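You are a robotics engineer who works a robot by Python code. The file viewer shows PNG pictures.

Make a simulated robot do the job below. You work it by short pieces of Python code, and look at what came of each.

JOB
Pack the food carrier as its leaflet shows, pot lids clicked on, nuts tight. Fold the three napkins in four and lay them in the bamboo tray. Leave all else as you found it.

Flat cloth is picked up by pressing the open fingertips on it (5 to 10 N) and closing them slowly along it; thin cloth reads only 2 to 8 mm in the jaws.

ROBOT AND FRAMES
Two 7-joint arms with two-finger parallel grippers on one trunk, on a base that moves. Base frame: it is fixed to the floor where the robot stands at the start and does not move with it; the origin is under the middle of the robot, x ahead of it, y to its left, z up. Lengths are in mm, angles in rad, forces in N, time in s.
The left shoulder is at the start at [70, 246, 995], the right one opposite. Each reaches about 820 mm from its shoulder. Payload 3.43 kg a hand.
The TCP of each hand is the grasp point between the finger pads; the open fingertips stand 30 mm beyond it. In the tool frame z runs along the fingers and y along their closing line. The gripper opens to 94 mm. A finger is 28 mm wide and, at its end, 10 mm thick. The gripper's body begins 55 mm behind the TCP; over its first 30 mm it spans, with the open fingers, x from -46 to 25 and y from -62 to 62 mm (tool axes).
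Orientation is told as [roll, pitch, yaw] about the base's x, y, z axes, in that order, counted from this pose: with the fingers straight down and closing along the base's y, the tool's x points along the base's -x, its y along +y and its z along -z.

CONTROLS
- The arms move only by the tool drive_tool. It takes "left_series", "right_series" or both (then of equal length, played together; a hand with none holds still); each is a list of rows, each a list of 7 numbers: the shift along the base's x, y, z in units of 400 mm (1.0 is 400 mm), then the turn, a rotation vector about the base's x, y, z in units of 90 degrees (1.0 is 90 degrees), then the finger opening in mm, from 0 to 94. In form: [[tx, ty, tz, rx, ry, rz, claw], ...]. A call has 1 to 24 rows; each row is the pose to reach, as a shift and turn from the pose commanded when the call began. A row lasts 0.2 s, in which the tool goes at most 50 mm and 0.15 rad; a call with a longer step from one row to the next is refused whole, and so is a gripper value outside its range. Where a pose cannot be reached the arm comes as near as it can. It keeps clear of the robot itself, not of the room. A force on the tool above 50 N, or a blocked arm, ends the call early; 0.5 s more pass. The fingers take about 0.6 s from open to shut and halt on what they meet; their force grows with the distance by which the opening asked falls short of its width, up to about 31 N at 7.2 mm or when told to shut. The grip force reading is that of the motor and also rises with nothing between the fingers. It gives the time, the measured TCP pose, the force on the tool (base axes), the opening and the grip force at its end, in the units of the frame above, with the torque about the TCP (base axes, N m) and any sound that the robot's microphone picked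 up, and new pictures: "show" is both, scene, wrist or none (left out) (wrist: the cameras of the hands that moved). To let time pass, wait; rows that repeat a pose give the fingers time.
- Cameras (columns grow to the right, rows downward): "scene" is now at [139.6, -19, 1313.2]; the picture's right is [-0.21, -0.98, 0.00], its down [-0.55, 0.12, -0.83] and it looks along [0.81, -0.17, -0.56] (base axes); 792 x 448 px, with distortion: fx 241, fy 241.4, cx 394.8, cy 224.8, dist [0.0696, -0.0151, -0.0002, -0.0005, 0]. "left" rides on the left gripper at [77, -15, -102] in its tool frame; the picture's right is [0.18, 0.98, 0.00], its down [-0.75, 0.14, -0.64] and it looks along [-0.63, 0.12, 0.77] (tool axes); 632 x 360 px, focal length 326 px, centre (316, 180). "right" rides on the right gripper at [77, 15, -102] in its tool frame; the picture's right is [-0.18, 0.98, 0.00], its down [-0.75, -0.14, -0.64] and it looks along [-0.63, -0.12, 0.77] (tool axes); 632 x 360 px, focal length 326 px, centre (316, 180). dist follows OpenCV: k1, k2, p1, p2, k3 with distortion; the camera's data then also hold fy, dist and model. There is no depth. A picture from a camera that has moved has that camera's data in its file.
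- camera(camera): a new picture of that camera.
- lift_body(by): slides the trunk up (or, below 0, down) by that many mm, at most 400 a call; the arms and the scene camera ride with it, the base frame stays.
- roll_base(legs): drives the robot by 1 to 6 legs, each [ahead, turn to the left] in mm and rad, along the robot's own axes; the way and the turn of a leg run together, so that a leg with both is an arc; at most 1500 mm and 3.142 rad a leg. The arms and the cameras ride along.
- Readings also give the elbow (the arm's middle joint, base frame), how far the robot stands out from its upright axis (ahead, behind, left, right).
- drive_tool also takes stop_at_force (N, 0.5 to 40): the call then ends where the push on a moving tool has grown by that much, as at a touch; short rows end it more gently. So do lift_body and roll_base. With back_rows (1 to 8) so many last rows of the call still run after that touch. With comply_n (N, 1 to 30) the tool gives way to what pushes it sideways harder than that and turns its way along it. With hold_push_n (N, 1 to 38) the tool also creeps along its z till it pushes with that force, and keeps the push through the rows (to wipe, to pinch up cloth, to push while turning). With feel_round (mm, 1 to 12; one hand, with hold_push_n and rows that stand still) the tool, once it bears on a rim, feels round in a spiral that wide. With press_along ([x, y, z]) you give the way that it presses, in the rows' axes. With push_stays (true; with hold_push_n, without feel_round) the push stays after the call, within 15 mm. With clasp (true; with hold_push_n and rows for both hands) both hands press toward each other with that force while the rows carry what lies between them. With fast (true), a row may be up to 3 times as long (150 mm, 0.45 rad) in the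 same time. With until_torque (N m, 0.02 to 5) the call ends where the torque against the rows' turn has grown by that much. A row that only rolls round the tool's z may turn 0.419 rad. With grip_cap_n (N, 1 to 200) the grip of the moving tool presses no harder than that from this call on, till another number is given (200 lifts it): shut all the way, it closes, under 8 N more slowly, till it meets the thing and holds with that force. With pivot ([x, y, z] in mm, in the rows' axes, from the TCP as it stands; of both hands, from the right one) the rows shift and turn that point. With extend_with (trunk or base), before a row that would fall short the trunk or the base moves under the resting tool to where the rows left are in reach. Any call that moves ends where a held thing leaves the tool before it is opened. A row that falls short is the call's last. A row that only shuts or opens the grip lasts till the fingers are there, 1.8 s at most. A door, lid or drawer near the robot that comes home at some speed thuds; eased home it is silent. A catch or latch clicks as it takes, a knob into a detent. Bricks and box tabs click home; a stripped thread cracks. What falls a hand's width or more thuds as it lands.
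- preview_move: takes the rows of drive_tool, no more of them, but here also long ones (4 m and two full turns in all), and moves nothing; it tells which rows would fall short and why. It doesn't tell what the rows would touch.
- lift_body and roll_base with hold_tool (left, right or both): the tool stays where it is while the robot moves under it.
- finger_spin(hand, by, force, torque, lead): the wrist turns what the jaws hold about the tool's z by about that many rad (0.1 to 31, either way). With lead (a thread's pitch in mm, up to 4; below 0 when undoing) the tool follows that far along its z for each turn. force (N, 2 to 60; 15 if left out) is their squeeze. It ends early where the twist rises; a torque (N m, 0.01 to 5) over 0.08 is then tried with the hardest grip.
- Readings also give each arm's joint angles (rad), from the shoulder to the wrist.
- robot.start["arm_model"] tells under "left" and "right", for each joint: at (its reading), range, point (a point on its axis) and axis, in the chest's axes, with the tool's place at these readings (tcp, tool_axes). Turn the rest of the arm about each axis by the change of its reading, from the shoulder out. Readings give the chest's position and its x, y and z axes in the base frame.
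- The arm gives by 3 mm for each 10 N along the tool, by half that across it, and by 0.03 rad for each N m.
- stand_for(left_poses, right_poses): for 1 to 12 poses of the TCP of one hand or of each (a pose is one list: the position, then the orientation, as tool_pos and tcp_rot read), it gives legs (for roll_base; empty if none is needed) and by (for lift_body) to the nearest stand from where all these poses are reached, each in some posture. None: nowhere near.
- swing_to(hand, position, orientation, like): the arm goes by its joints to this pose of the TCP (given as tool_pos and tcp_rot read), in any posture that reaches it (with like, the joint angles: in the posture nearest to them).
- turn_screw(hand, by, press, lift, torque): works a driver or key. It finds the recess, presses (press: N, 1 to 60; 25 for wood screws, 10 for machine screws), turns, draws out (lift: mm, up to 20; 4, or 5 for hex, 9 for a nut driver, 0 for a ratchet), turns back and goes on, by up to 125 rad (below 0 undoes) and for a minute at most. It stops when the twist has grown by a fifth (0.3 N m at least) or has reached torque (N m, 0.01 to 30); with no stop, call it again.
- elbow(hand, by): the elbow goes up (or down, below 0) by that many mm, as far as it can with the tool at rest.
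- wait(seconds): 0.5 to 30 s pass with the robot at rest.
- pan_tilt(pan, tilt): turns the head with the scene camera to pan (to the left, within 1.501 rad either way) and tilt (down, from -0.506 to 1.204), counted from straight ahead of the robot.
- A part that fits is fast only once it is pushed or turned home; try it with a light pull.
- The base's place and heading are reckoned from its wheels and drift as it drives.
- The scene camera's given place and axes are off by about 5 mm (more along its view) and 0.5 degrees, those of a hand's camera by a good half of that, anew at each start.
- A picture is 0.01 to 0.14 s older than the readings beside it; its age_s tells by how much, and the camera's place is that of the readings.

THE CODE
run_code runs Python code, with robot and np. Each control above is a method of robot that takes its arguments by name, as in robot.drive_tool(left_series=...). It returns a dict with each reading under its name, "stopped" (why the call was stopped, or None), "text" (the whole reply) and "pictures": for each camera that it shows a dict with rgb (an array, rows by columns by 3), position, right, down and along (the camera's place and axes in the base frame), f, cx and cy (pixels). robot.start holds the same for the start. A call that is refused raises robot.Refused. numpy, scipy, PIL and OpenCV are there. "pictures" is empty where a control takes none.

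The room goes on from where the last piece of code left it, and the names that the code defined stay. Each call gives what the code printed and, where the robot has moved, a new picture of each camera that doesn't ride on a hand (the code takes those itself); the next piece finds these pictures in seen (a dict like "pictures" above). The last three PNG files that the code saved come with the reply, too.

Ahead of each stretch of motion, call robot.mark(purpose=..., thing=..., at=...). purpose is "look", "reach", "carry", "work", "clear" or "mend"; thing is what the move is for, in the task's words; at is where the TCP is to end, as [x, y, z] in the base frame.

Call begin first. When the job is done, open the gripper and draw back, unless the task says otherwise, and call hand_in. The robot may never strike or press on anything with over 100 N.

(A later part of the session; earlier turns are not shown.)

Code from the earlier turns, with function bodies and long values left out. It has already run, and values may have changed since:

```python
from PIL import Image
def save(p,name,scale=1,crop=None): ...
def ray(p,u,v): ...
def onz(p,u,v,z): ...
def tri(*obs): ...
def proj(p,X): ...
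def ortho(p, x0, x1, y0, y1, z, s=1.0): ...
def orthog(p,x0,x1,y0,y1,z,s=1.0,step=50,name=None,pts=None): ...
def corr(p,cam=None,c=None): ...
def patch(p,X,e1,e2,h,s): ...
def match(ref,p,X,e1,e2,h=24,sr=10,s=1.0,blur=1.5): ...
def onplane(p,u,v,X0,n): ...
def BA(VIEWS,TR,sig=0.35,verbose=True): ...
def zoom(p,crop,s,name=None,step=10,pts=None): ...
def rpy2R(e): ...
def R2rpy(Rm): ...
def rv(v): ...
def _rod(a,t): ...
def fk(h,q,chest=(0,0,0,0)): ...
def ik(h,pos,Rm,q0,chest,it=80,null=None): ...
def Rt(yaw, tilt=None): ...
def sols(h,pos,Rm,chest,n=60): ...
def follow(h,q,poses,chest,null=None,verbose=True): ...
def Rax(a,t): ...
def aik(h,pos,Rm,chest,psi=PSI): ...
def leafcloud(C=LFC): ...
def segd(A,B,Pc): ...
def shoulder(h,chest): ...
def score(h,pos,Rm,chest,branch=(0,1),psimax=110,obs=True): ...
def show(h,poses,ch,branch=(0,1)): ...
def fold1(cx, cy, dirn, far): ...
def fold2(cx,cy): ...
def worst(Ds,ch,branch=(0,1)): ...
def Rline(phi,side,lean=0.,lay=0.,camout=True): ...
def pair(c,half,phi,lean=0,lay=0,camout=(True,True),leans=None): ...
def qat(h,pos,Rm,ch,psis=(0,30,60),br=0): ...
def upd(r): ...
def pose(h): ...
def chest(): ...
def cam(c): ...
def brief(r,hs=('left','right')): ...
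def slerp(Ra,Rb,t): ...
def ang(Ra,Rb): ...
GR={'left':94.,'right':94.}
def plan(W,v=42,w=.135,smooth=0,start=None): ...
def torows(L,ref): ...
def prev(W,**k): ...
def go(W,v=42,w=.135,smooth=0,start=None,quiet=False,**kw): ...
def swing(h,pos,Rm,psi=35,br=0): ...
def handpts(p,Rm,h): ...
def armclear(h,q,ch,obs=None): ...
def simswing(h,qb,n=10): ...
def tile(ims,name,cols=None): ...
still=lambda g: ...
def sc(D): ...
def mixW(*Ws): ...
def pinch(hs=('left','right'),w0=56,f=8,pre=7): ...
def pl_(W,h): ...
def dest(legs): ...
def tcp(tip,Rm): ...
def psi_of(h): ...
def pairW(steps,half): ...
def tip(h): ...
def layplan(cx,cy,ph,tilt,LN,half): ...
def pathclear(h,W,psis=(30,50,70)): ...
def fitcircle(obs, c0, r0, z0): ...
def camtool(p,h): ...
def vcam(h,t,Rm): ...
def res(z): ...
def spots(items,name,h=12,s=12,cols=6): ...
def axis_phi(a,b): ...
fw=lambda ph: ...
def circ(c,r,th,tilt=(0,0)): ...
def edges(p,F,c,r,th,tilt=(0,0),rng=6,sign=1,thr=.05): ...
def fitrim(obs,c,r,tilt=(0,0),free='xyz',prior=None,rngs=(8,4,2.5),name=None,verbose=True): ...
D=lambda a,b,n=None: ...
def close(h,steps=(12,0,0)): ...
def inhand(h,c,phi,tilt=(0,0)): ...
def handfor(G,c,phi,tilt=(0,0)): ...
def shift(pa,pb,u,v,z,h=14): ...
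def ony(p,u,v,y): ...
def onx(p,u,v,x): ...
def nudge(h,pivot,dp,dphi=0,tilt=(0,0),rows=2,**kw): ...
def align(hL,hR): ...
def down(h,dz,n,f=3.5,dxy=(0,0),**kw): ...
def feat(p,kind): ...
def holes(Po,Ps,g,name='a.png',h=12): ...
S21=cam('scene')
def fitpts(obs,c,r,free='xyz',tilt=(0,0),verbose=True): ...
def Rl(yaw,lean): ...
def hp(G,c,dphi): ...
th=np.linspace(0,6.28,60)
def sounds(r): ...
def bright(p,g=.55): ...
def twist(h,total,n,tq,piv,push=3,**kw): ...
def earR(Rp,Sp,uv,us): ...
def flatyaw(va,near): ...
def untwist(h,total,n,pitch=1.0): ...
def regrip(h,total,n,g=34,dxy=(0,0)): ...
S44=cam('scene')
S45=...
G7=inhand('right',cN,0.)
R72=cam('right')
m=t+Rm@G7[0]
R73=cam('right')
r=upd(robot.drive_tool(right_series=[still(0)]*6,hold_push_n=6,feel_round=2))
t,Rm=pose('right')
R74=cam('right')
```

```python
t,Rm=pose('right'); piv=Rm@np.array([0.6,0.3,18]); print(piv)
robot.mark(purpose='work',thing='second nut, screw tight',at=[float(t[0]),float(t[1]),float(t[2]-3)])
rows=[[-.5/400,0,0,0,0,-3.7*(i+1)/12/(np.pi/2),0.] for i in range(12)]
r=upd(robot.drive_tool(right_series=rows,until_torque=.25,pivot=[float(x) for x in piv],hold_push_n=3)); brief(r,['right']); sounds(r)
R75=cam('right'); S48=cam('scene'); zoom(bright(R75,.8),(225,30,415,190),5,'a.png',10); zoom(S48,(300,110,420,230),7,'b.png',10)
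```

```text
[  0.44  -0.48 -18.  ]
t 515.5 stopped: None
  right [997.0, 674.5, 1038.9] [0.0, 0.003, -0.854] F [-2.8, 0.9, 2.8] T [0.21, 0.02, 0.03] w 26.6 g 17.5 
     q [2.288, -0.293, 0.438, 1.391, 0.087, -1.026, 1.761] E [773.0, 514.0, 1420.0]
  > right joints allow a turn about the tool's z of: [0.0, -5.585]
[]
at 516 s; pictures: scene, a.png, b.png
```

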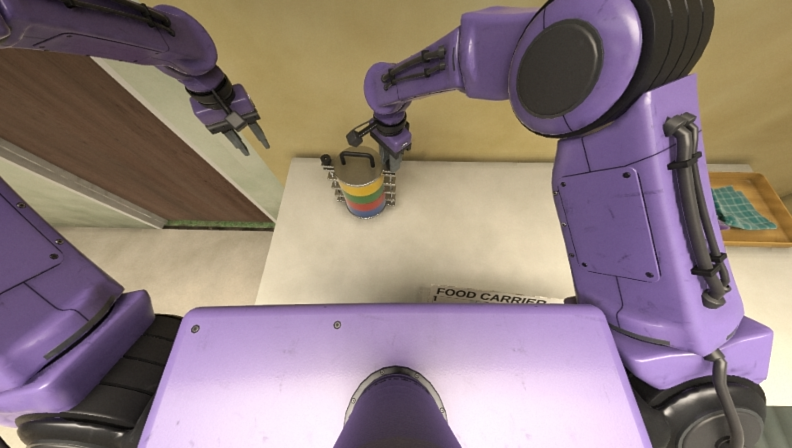

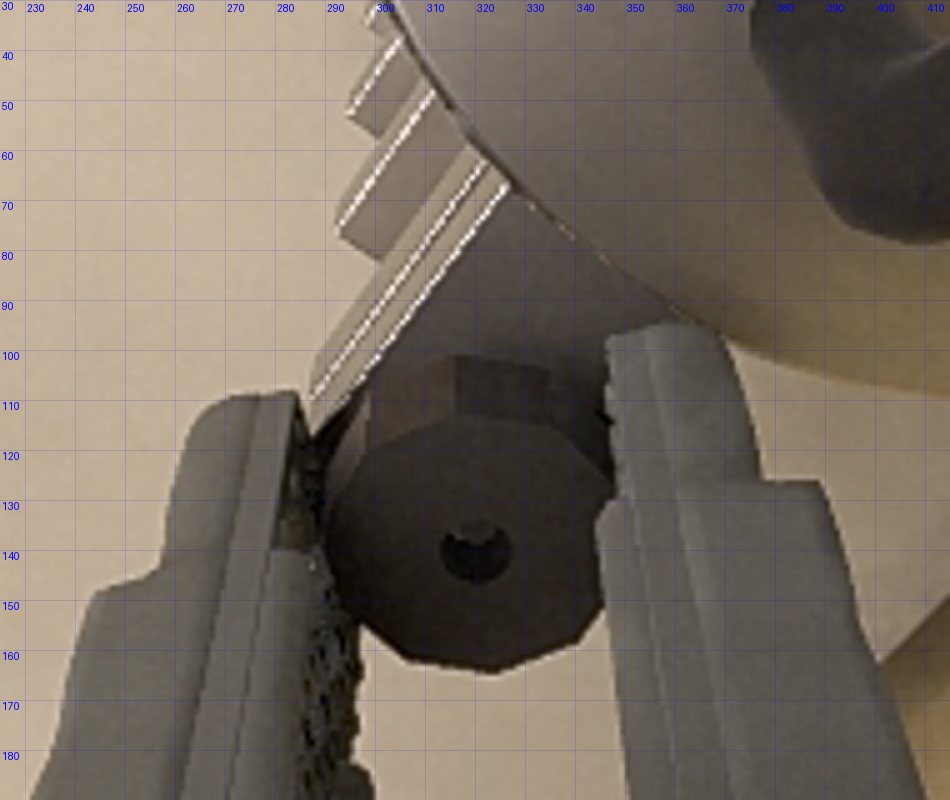

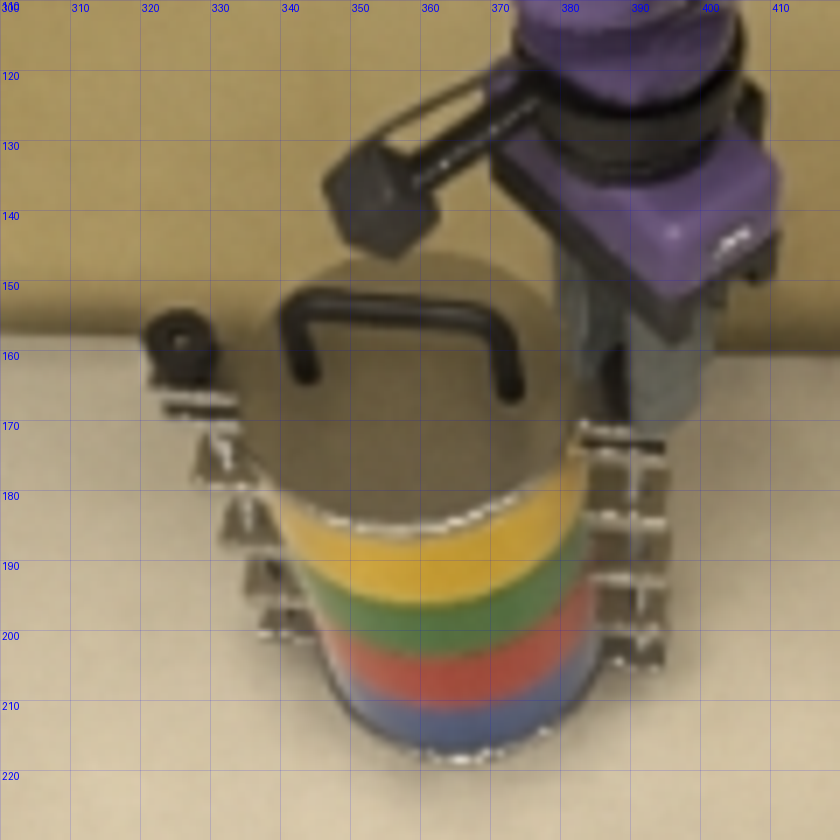

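```python
r=upd(robot.finger_spin(hand='right',by=18,force=15,torque=0.35,lead=1.0)); brief(r,['right']); print(r['text'][-350:])
GR['right']=float(r['right_gripper_width'])
R76=cam('right'); S49=cam('scene'); save(bright(R76,.8),'a.png'); zoom(S49,(300,110,420,230),8,'b.png',10)
```

```text
t 564.0 stopped: it turns too hard, or the strokes slip, at about 0.28 N m
  right [997.0, 673.8, 1037.1] [0.004, 0.009, -0.04] F [0.0, -0.7, 0.0] T [0.08, -0.01, -0.02] w 41.4 g 0.0 
     q [1.754, 0.199, 1.236, 1.389, -0.859, -1.569, 1.639] E [836.0, 390.0, 1304.0]
  > fingers rolled: 14.661
  > strokes: 7
  > stopped: it turns too hard, or the strokes slip, at about 0.28 N m
 up): [-841.0, -1.0]
robot x, y, heading: [479.1, 660.0, 0.009]
stands out: [580.0, 270.0, 380.0, 350.0]
chest position: [477.3, 662.3, 1261.0]
chest axes: [[1.0, 0.0095, -0.0001], [-0.0095, 1.0, 0.0], [0.0001, 0.0, 1.0]]
head pan, tilt: [0.0, 1.15]
fingers rolled: 14.661
strokes: 7
stopped: it turns too hard, or the strokes slip, at about 0.28 N m
at 564 s; pictures: scene, a.png, b.png
```

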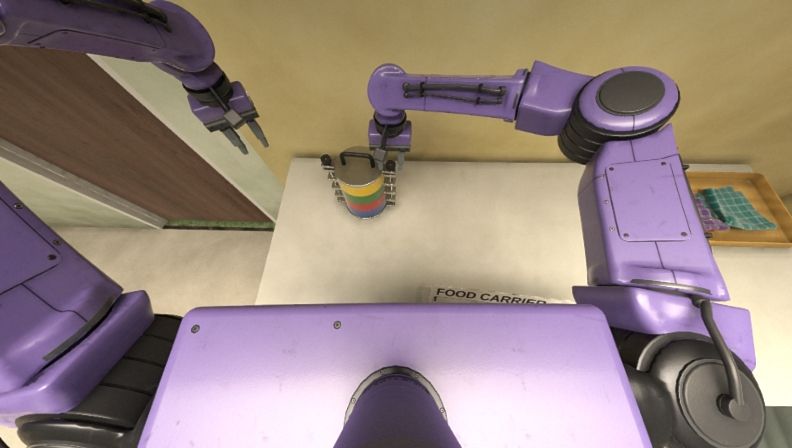

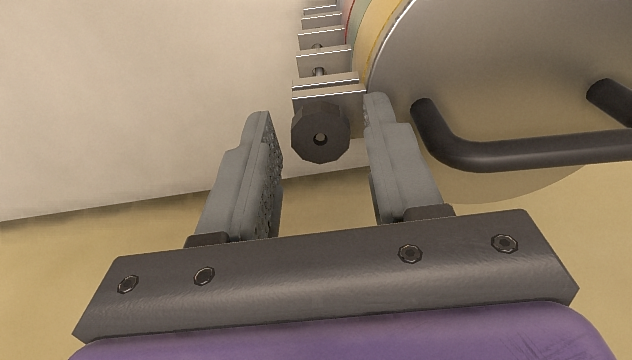

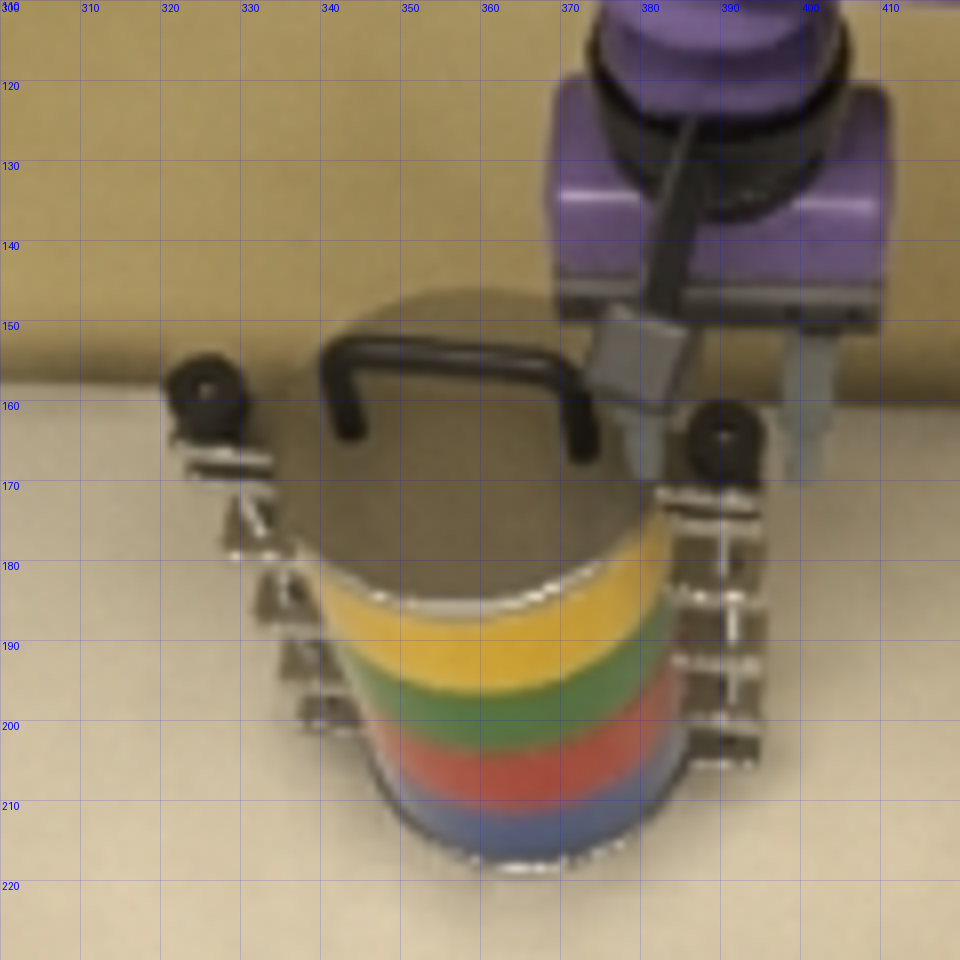

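```python
zoom(bright(R76,.55),(275,70,375,175),9,'a.png',10)
```

```text
at 564 s; pictures: a.png
```

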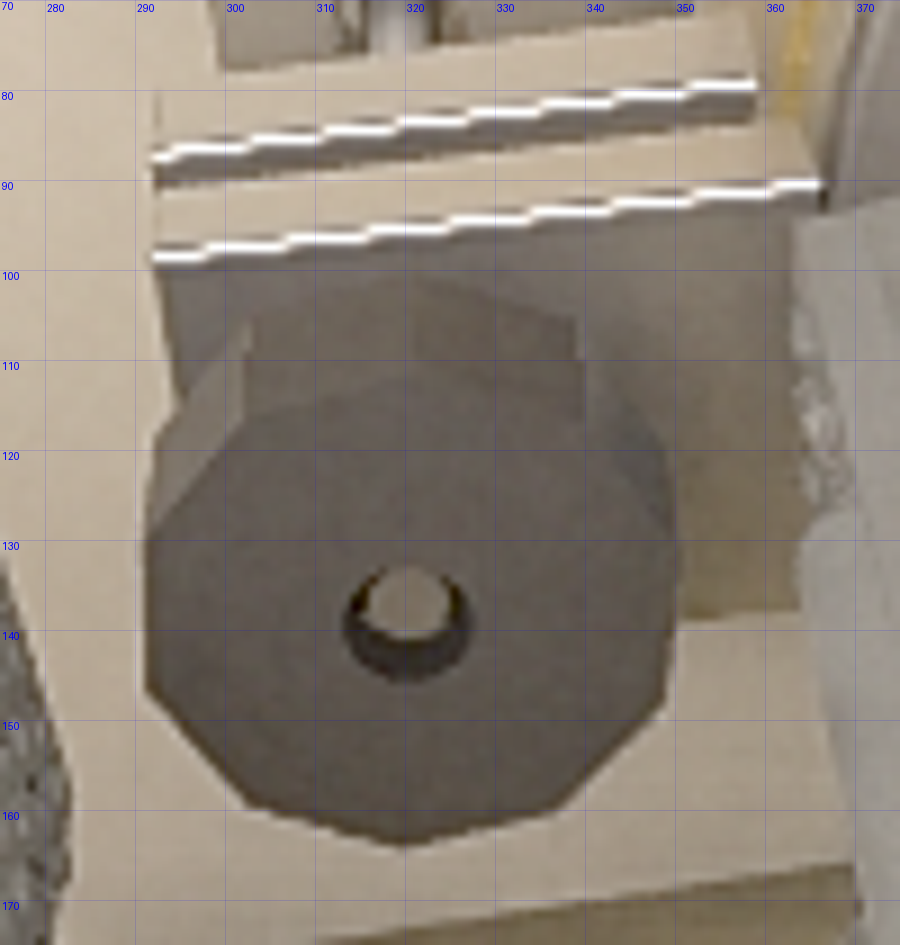

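```python
def vang(p,c,V,z):
    c0=onz(p,*c,z); A=[]
    for P in V:
        X=onz(p,*P,z)-c0; A.append(np.arctan2(X[1],X[0]))
    return c0,np.degrees(np.angle(np.exp(10j*np.array(A)).mean()))/10
c0,va=vang(R76,(320.3,139.3),[(291,130),(291,146.5),(302.5,159.5),(320,164.2),(337,160),(348.8,148),(350.3,131),(302,117)],1018.8); print(c0,va)
y0=flatyaw(va,0.1); print(y0)
t,Rm=pose('right'); RN=Rt(y0); pN_=np.r_[(c0-1.8*Rm[:,1]-.4*Rm[:,0])[:2],1036.8]; print(pN_,t)
go({'right':[(pN_,RN,35,2)]})
r=upd(robot.drive_tool(right_series=[still(0),still(0)],grip_cap_n=200)); GR['right']=0; brief(r,['right'])
Ra=cam('right')
rows=[[0,0,-.15*(i+1)/14/400,0,0,-0.84*(i+1)/14/(np.pi/2),0.] for i in range(14)]
r=upd(robot.drive_tool(right_series=rows,until_torque=.4)); brief(r,['right']); sounds(r)
Rb=cam('right'); S50=cam('scene'); tile([zoom(bright(Ra,.55),(265,60,385,175),6,None,10),zoom(bright(Rb,.55),(265,60,385,175),6,None,10)],'a.png'); zoom(S50,(300,110,420,230),8,'b.png',10)
```

```text
[ 995.8   676.01 1018.8 ] -13.490964801786669
0.392856775656117
[ 996.12  674.2  1036.8 ] [ 997.   673.8 1037.1]
t 565.8 stopped: None
  right [995.8, 674.3, 1037.8] [0.003, 0.002, 0.393] F [0.0, -0.7, -0.4] T [0.08, -0.02, -0.01] w 35.3 g 0.0 
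     q [1.703, 0.216, 1.306, 1.4, -0.911, -1.628, 1.25] E [837.0, 385.0, 1292.0]
  > right joints allow a turn about the tool's z of: [2.443, -4.538]
t 566.6 stopped: None
  right [996.1, 673.6, 1036.8] [0.002, 0.002, 0.393] F [0.7, -2.6, 1.9] T [0.07, -0.07, -0.02] w 26.4 g 31.0 
     q [1.702, 0.216, 1.304, 1.398, -0.913, -1.627, 1.25] E [837.0, 385.0, 1292.0]
  > right joints allow a turn about the tool's z of: [2.443, -4.538]
t 570.8 stopped: stopped in row 11 (right hand): the torque grew by the amount asked; the commanded pose is now the measured one
  right [995.8, 674.2, 1036.7] [-0.002, 0.003, -0.185] F [-0.6, -0.8, 0.4] T [0.15, -0.03, -0.28] w 25.1 g 30.8 
     q [1.784, 0.188, 1.199, 1.396, -0.845, -1.538, 1.775] E [835.0, 392.0, 1312.0]
  > right joints allow a turn about the tool's z of: [1.92, -5.236]
  > stopped in row 11 (right hand): the torque grew by the amount asked; the commanded pose is now the measured one
[]
at 571 s; pictures: scene, a.png, b.png
```

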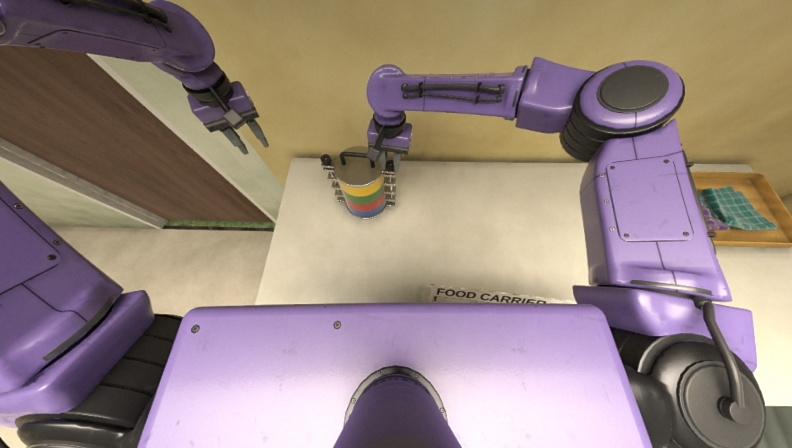

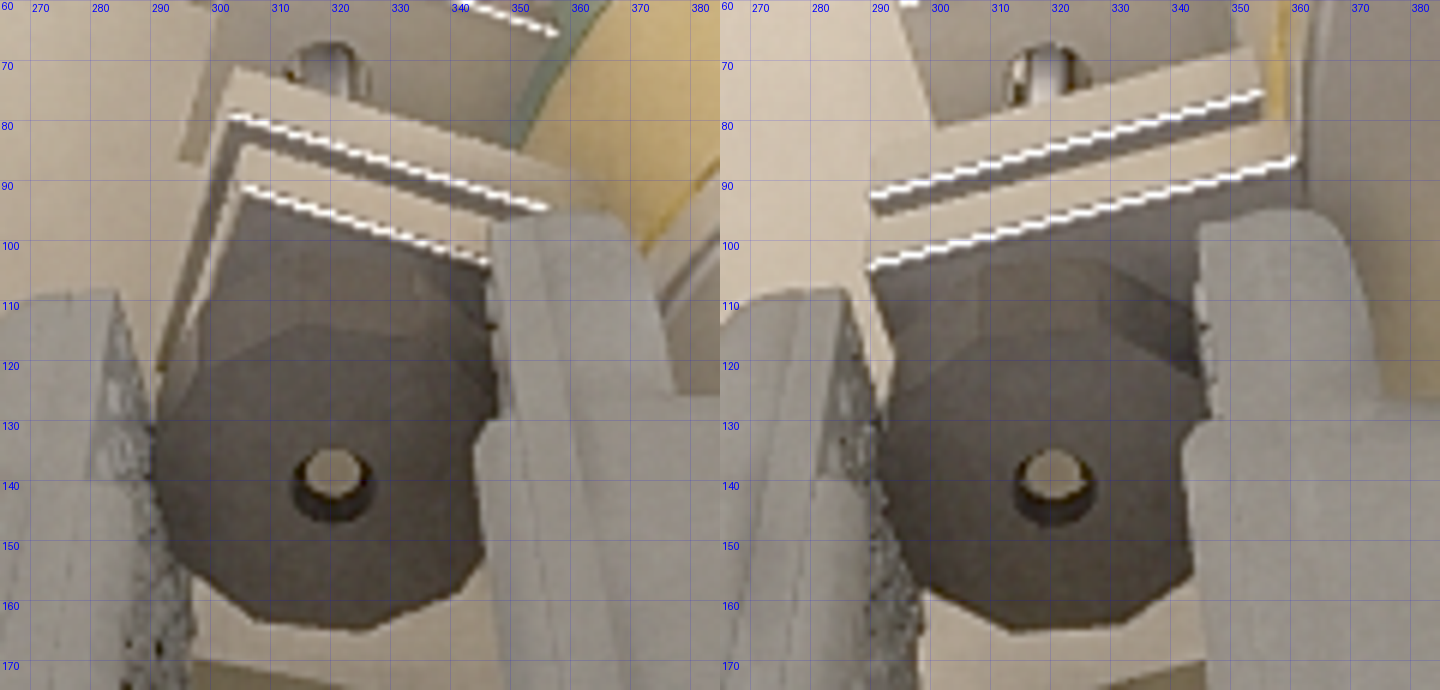

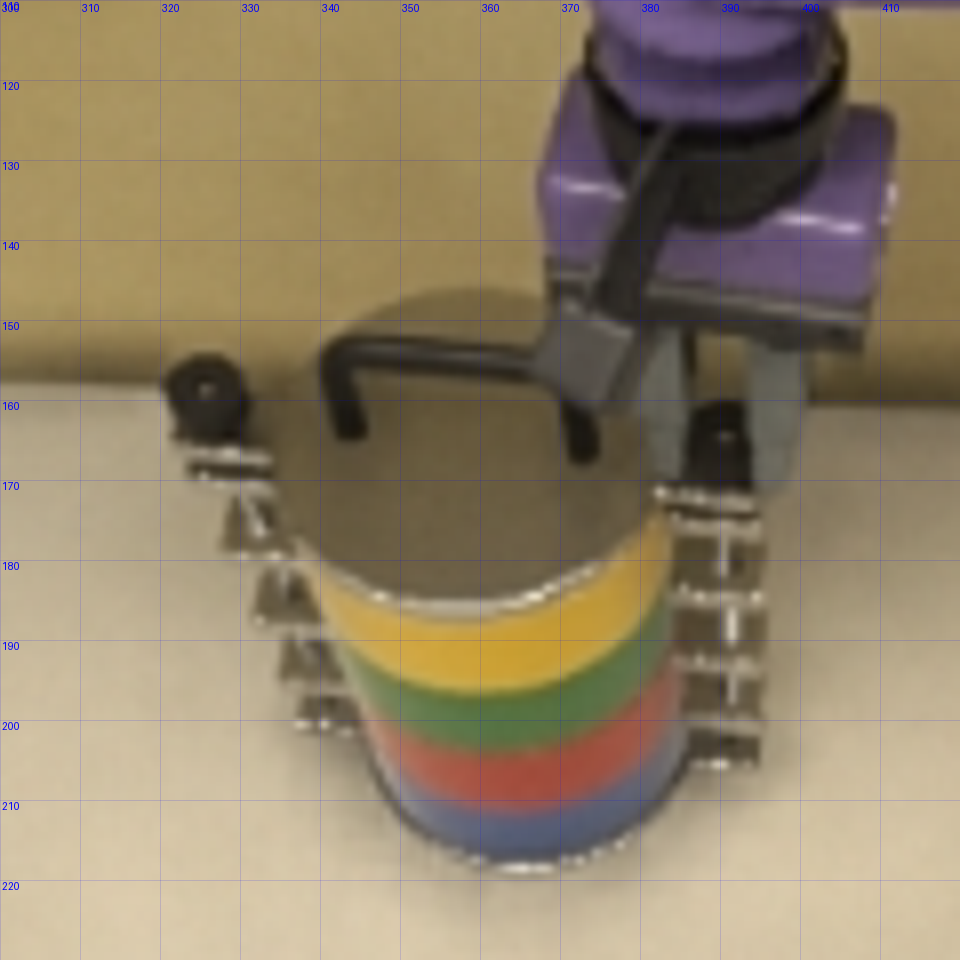

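```python
tl,Rl_=pose('left'); tr,Rr_=pose('right')
pN_=np.array([1009.5,849.3,1035.8]); RN=Rt(0.35)
Wa={'right':[(tr,Rr_,36,2),(tr+[0,-3,45],Rr_,38,2)]}
WW={'left':[(np.array([1000,920,1105.]),Rt(.42),38),(pN_+[-1,8,52],RN,38),(pN_+[0,0,24],RN,38,1)],
    'right':[(np.array([975,590,1105.]),Rt(0),50),(np.array([950,500,1120.]),Rt(.15),65),(np.array([945,480,1122.]),Rt(.18),70)]}
robot.mark(purpose='clear',thing='second nut',at=[945.,480.,1122.])
go(Wa,quiet=True); R77=cam('right')
if prev(WW):
    robot.mark(purpose='reach',thing='first nut',at=pN_.tolist())
    go(WW,smooth=1)
    L78=cam('left'); S51=cam('scene'); zoom(bright(L78,.55),(265,50,375,160),9,'a.png',10); save(R77,'b.png')
```

```text
preview 7 rows: every row is in reach
t 575.3 stopped: None
  left [1009.6, 849.2, 1060.7] [0.0, -0.003, 0.349] F [-0.1, 0.3, -0.4] T [-0.05, 0.01, 0.04] w 36.5 g 0.1 
     q [2.435, 0.005, 0.183, 1.649, 0.073, -0.932, 0.843] E [755.0, 907.0, 1462.0]
  right [945.5, 478.9, 1122.1] [0.002, 0.002, 0.185] F [0.0, -0.6, -0.2] T [0.04, -0.01, -0.02] w 69.9 g 0.0 
     q [1.991, 0.887, 1.236, 1.937, -0.77, -1.78, 1.374] E [742.0, 212.0, 1336.0]
  > left joints allow a turn about the tool's z of: [4.712, -1.571]
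  > right joints allow a turn about the tool's z of: [2.967, -5.061]
at 575 s; pictures: scene, a.png, b.png
```

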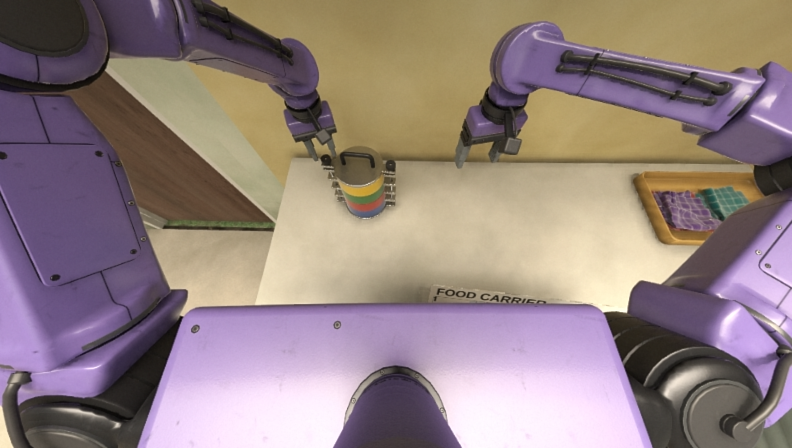

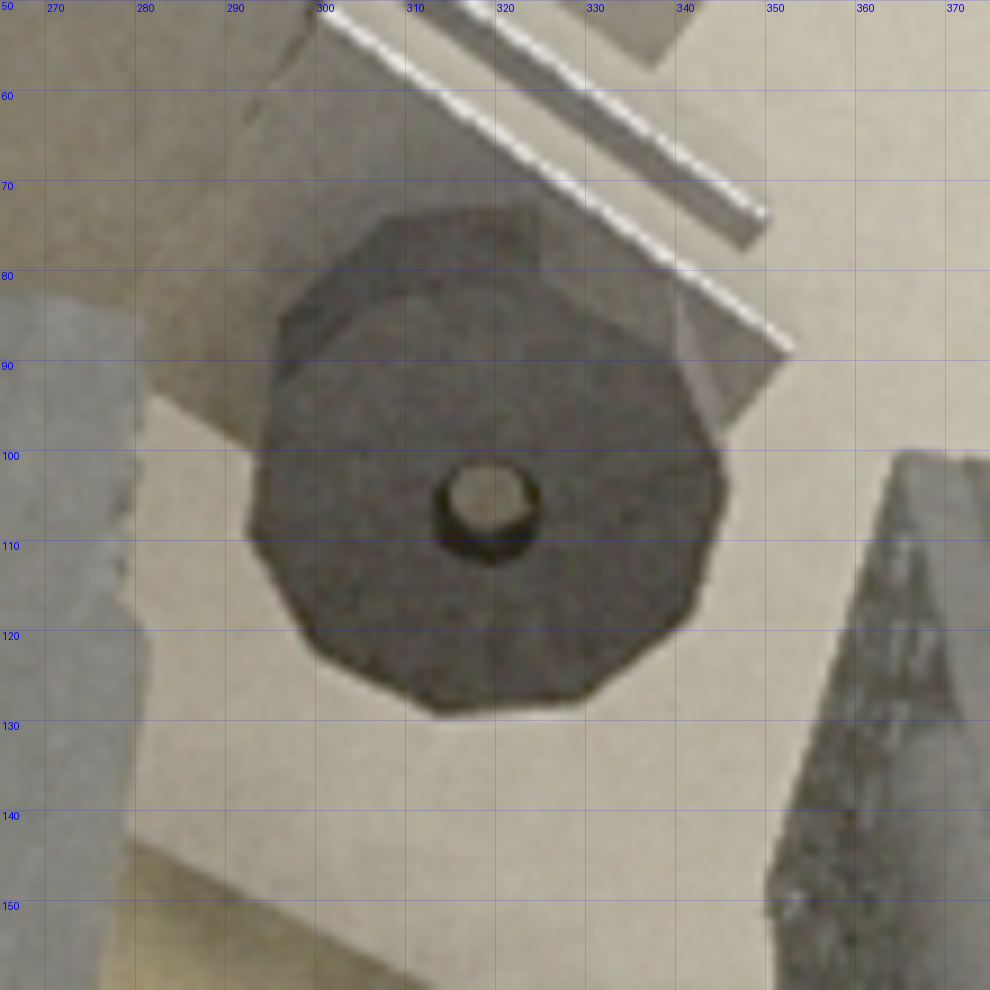

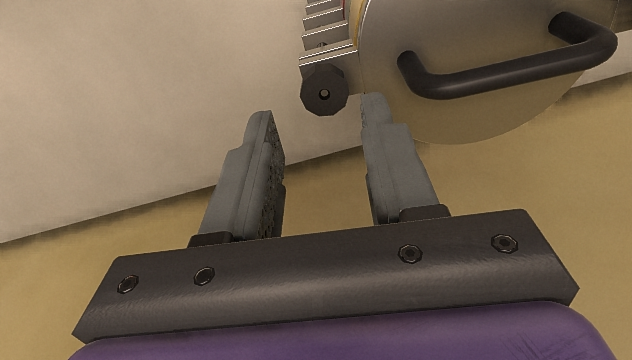

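```python
c0,vaL=vang(L78,(319.2,107),[(292.3,109),(299.5,122.3),(313.5,129.8),(329.5,128),(342,119),(346.2,104),(340,89.5),(325,81.5)],1018.0); print(c0,vaL)
y0=flatyaw(vaL,0.35); print(y0)
RN=Rt(y0); pN_=np.r_[(c0+.4*RN[:,1]+.3*RN[:,0])[:2],1035.3]; print(pN_)
go({'left':[(pN_+[0,0,10],RN,36,1),(pN_,RN,35,2)]})
robot.mark(purpose='work',thing='first nut, screw tight',at=pN_.tolist())
r=upd(robot.drive_tool(left_series=[still(0),still(0)],grip_cap_n=200)); GR['left']=0; brief(r,['left'])
La=cam('left')
rows=[[0,0,-.16*2.4*(i+1)/24/400,0,0,-2.4*(i+1)/24/(np.pi/2),0.] for i in range(24)]
r=upd(robot.drive_tool(left_series=rows,until_torque=.4)); brief(r,['left']); sounds(r)
Lb=cam('left'); S52=cam('scene'); tile([zoom(bright(La,.55),(265,50,385,165),6,None,10),zoom(bright(Lb,.55),(265,50,385,165),6,None,10)],'a.png'); zoom(S52,(290,110,410,230),8,'b.png',10)
```

```text
[1011.    850.45 1018.  ] -17.52949438443275
0.32237113749975044
[1010.59  850.73 1035.3 ]
t 577.1 stopped: None
  left [1010.4, 850.7, 1035.2] [0.004, 0.005, 0.323] F [0.1, 0.8, 0.1] T [-0.1, 0.04, 0.05] w 36.5 g 0.1 
     q [2.372, 0.003, 0.176, 1.634, 0.049, -0.887, 0.806] E [767.0, 907.0, 1449.0]
  > left joints allow a turn about the tool's z of: [4.712, -1.745]
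t 577.9 stopped: None
  left [1010.5, 850.3, 1034.3] [0.004, 0.005, 0.323] F [0.2, -0.4, 0.0] T [-0.06, 0.02, 0.05] w 27.0 g 31.1 
     q [2.37, 0.003, 0.176, 1.634, 0.049, -0.885, 0.805] E [768.0, 907.0, 1448.0]
  > left joints allow a turn about the tool's z of: [4.712, -1.745]
t 582.8 stopped: stopped in row 13 (left hand): the torque grew by the amount asked; the commanded pose is now the measured one
  left [1010.3, 850.9, 1034.2] [0.002, 0.002, -0.827] F [-0.4, 0.9, 1.2] T [-0.11, -0.03, -0.31] w 25.1 g 30.2 
     q [2.309, 0.23, 0.377, 1.639, -0.342, -0.97, -0.047] E [773.0, 967.0, 1432.0]
  > left joints allow a turn about the tool's z of: [3.491, -2.793]
  > stopped in row 13 (left hand): the torque grew by the amount asked; the commanded pose is now the measured one
[]
at 583 s; pictures: scene, a.png, b.png
```

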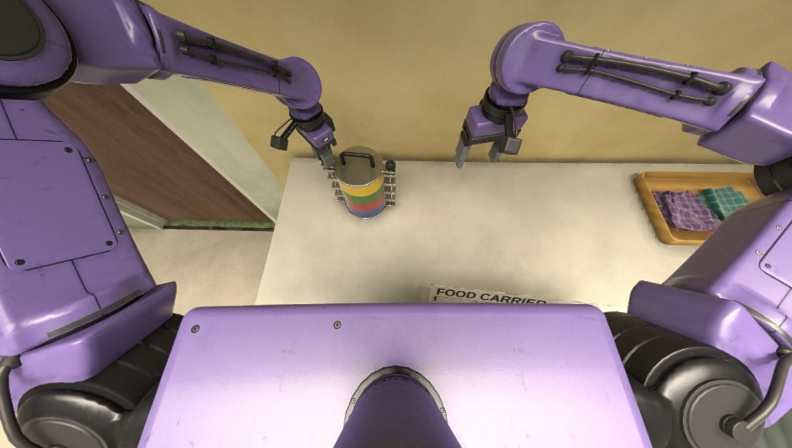

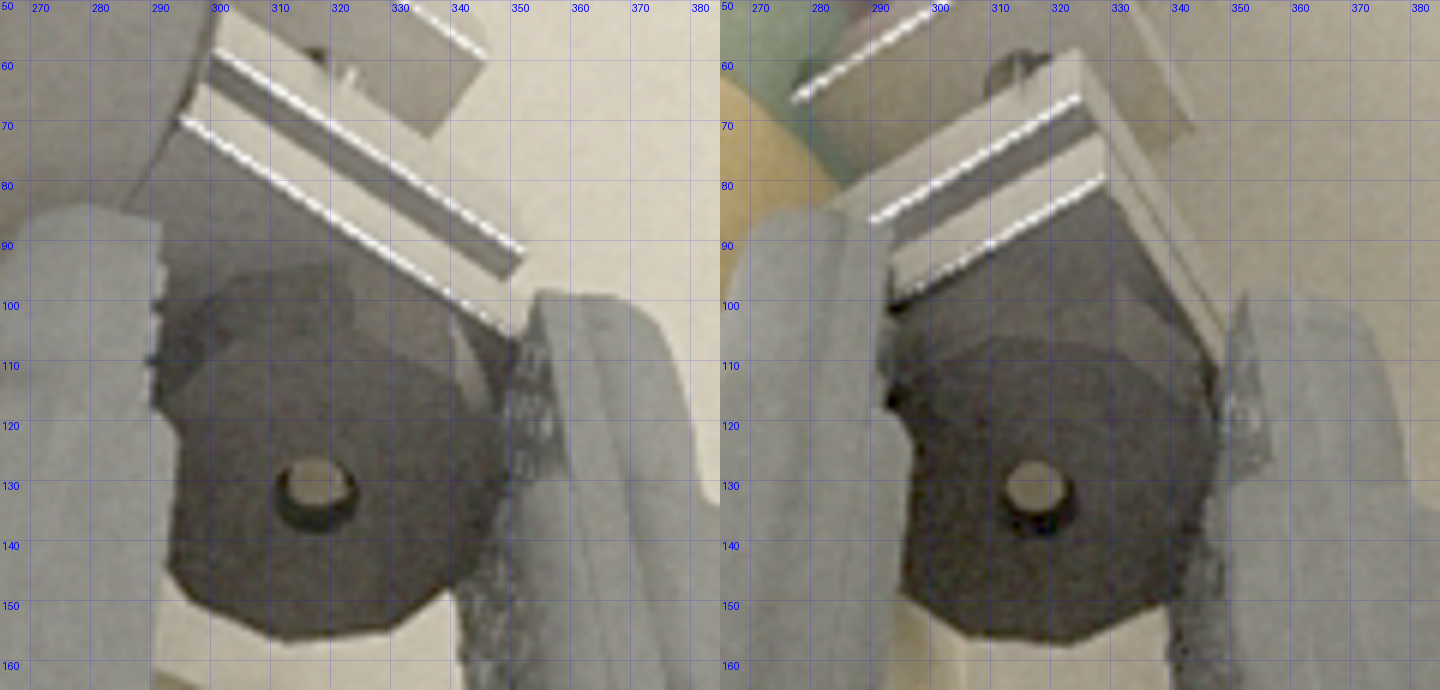

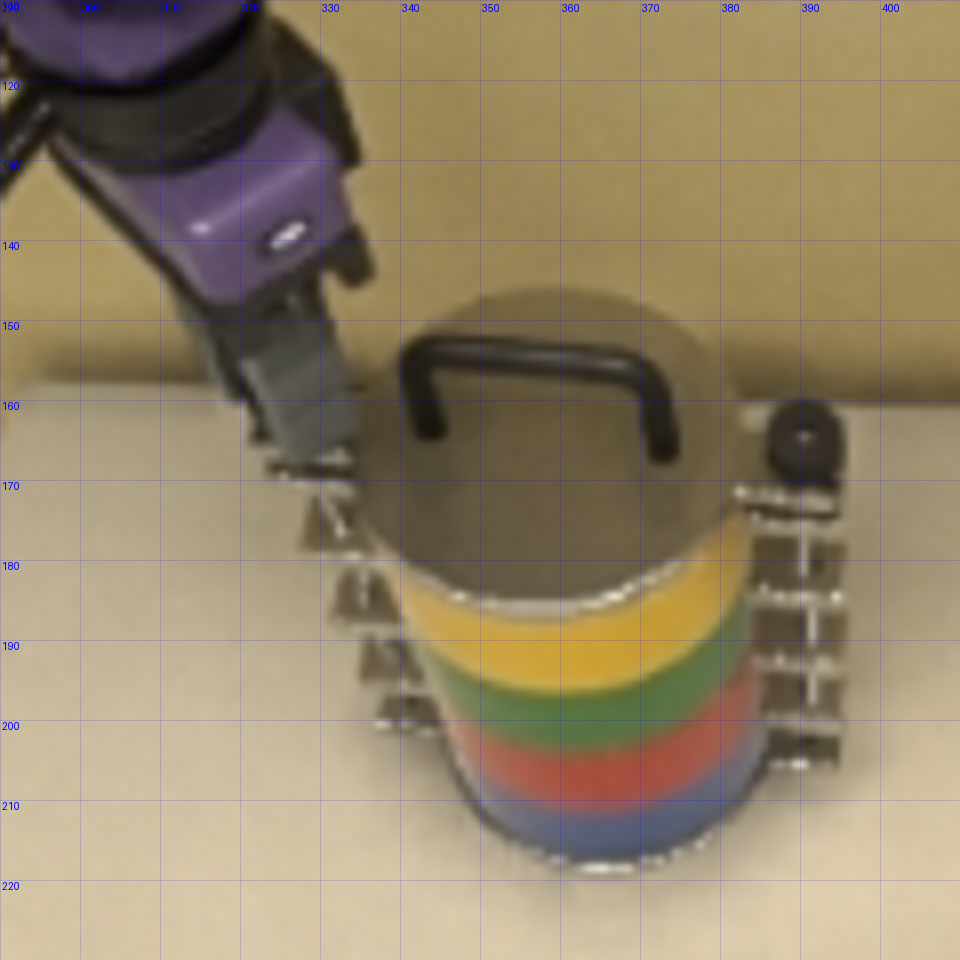

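```python
tl,Rl_=pose('left'); tr,Rr_=pose('right')
WW={'left':[(tl,Rl_,36,2),(tl+[0,3,48],Rl_,38,2),(np.array([960,930,1115.]),Rt(-.7),70),(np.array([900,1000,1125.]),Rt(-.6),94)],
    'right':[(tr,Rr_,70),(tr+[-8,5,2],Rr_,80),(tr+[-30,20,6],Rr_,94),(tr+[-50,35,8],Rr_,94)]}
if prev(WW):
    robot.mark(purpose='clear',thing='first nut and food carrier',at=[900.,1000.,1125.])
    go(WW,smooth=0)
    S53=cam('scene'); L79=cam('left'); R79=cam('right')
    zoom(S53,(300,130,420,235),8,'a.png',1000); zoom(S53,(620,155,792,260),7,'b.png',1000); tile([Image.fromarray(L79['rgb']),Image.fromarray(R79['rgb'])],'c.png')
```

```text
preview 10 rows: every row is in reach
t 586.1 stopped: None
  left [900.0, 1000.3, 1125.5] [0.003, 0.003, -0.59] F [-0.4, 0.0, -0.3] T [-0.01, -0.05, 0.02] w 93.9 g 0.0 
     q [2.932, 0.532, -0.031, 2.075, -0.372, -1.084, -0.023] E [624.0, 1058.0, 1498.0]
  right [895.0, 514.2, 1130.8] [0.004, 0.0, 0.185] F [0.3, -1.0, -0.5] T [0.11, 0.04, -0.02] w 94.0 g 0.1 
     q [2.073, 0.86, 1.222, 2.101, -0.735, -1.738, 1.525] E [740.0, 217.0, 1353.1]
  > left joints allow a turn about the tool's z of: [3.665, -3.665]
  > right joints allow a turn about the tool's z of: [2.967, -5.236]
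at 586 s; pictures: scene, a.png, b.png, c.png
```

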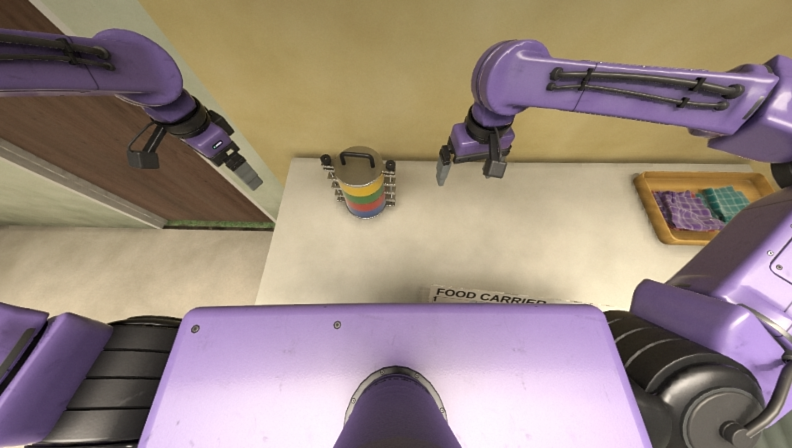

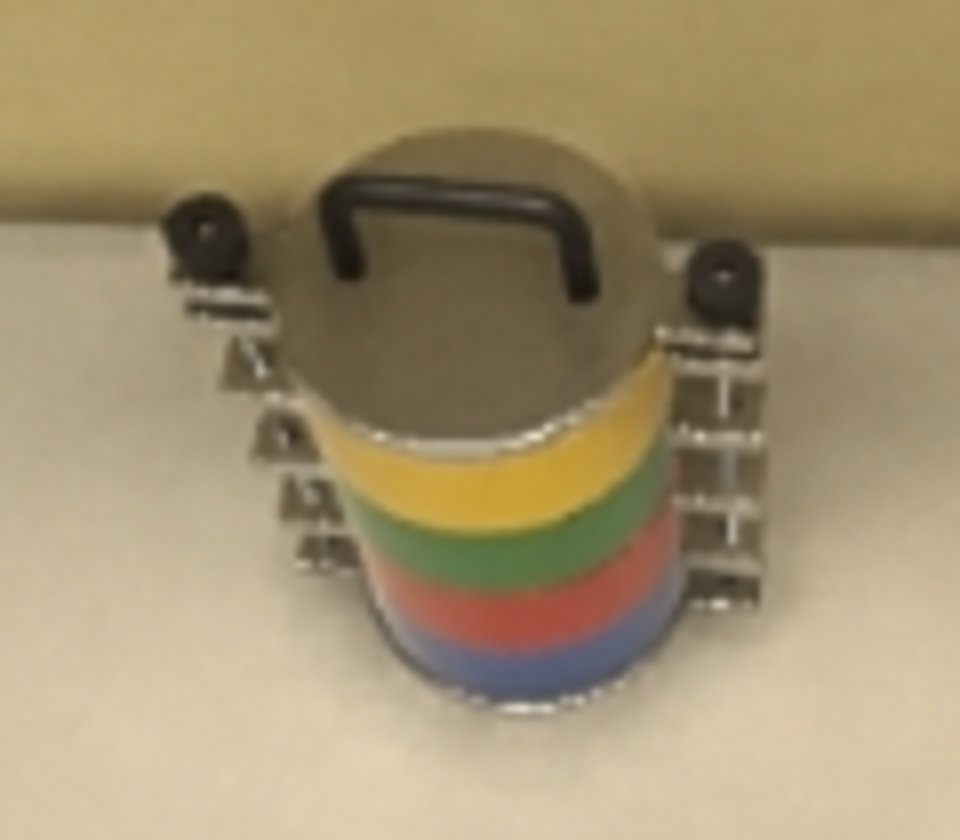

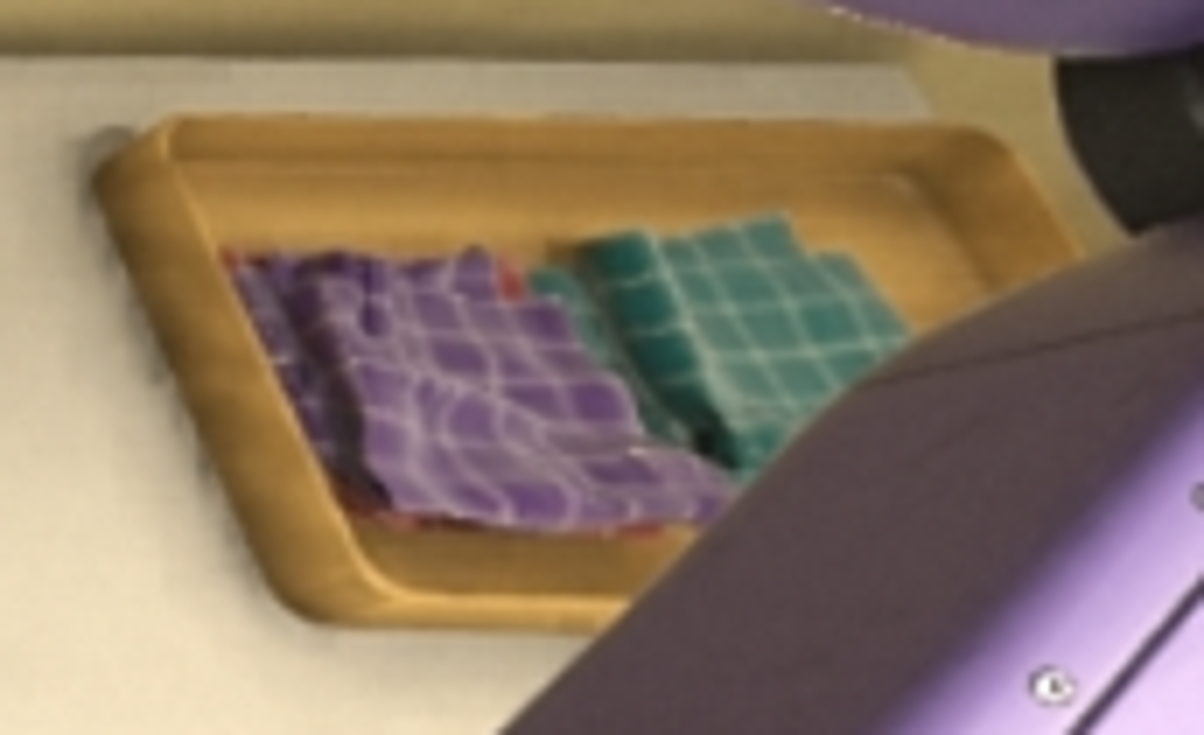

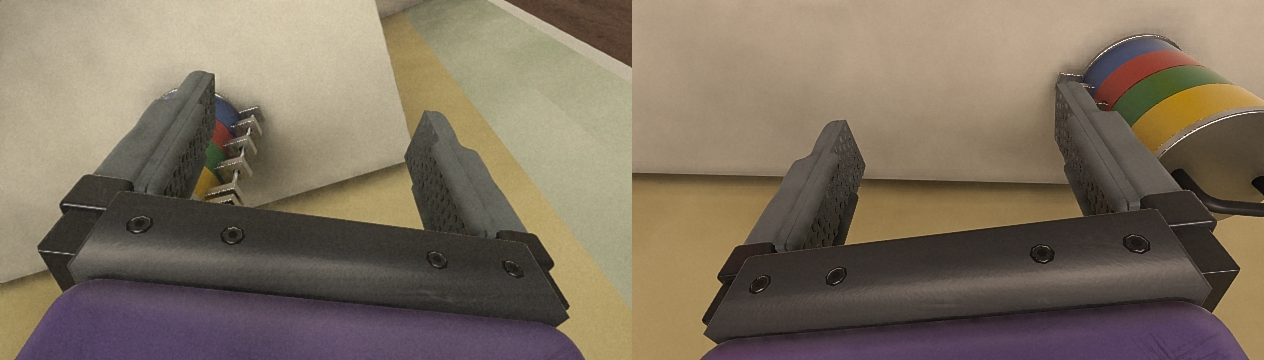

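```python
pics={k:v for k,v in globals().items() if isinstance(v,dict) and 'rgb' in v and 'position' in v}
C=np.array([[669,584,1067],[629,170,1065],[484,190,800],[523,602,800.]]); ctr=C.mean(0); nrm=np.cross(C[1]-C[0],C[3]-C[0]); nrm/=np.linalg.norm(nrm); nrm*=-np.sign(nrm[0])
best=[]
for k,p in pics.items():
    d=np.array(p['position'])-ctr
    if d@nrm<=0 or (ctr-np.array(p['position']))@np.array(p['along'])<=0: continue
    try: uv=proj(p,C)
    except Exception: continue
    Hh,Ww=p['rgb'].shape[:2]
    if (uv>-5).all() and (uv[:,0]<Ww+5).all() and (uv[:,1]<Hh+5).all():
        x,y=uv.T; best.append((abs(np.dot(x,np.roll(y,1))-np.dot(y,np.roll(x,1)))/2,k))
best.sort(reverse=True); print(best[:8])
ims=[]
for _,k in best[:1]+best[3:4]:
    uv=proj(pics[k],C); cr=(max(0,int(uv[:,0].min())-10),max(0,int(uv[:,1].min())-10),int(uv[:,0].max())+10,int(uv[:,1].max())+10); ims.append(zoom(pics[k],cr,800/(cr[2]-cr[0]),None,1000))
tile(ims,'a.png')
tile([zoom(S21,(620,155,792,260),4.5,None,1000),zoom(S44,(620,155,792,260),4.5,None,1000),zoom(S48,(620,155,792,260),4.5,None,1000),zoom(S45,(620,155,792,260),4.5,None,1000)],'b.png',2)
import os; print(sorted(f for f in os.listdir('.') if f.endswith('.png')))
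```

```text
[(np.float64(36485.21668539402), 'P0'), (np.float64(15857.199556835461), 'S26'), (np.float64(15855.984261091566), 'S28'), (np.float64(15855.371390715183), 'S45'), (np.float64(15854.50562813942), 'S32'), (np.float64(15848.856820269488), 'S25'), (np.float64(15847.98596464924), 'S23'), (np.float64(15843.644451593049), 'S24')]
['a.png', 'b.png', 'c.png', 'l.png', 'r.png', 's.png']
at 586 s; pictures: a.png, b.png
```

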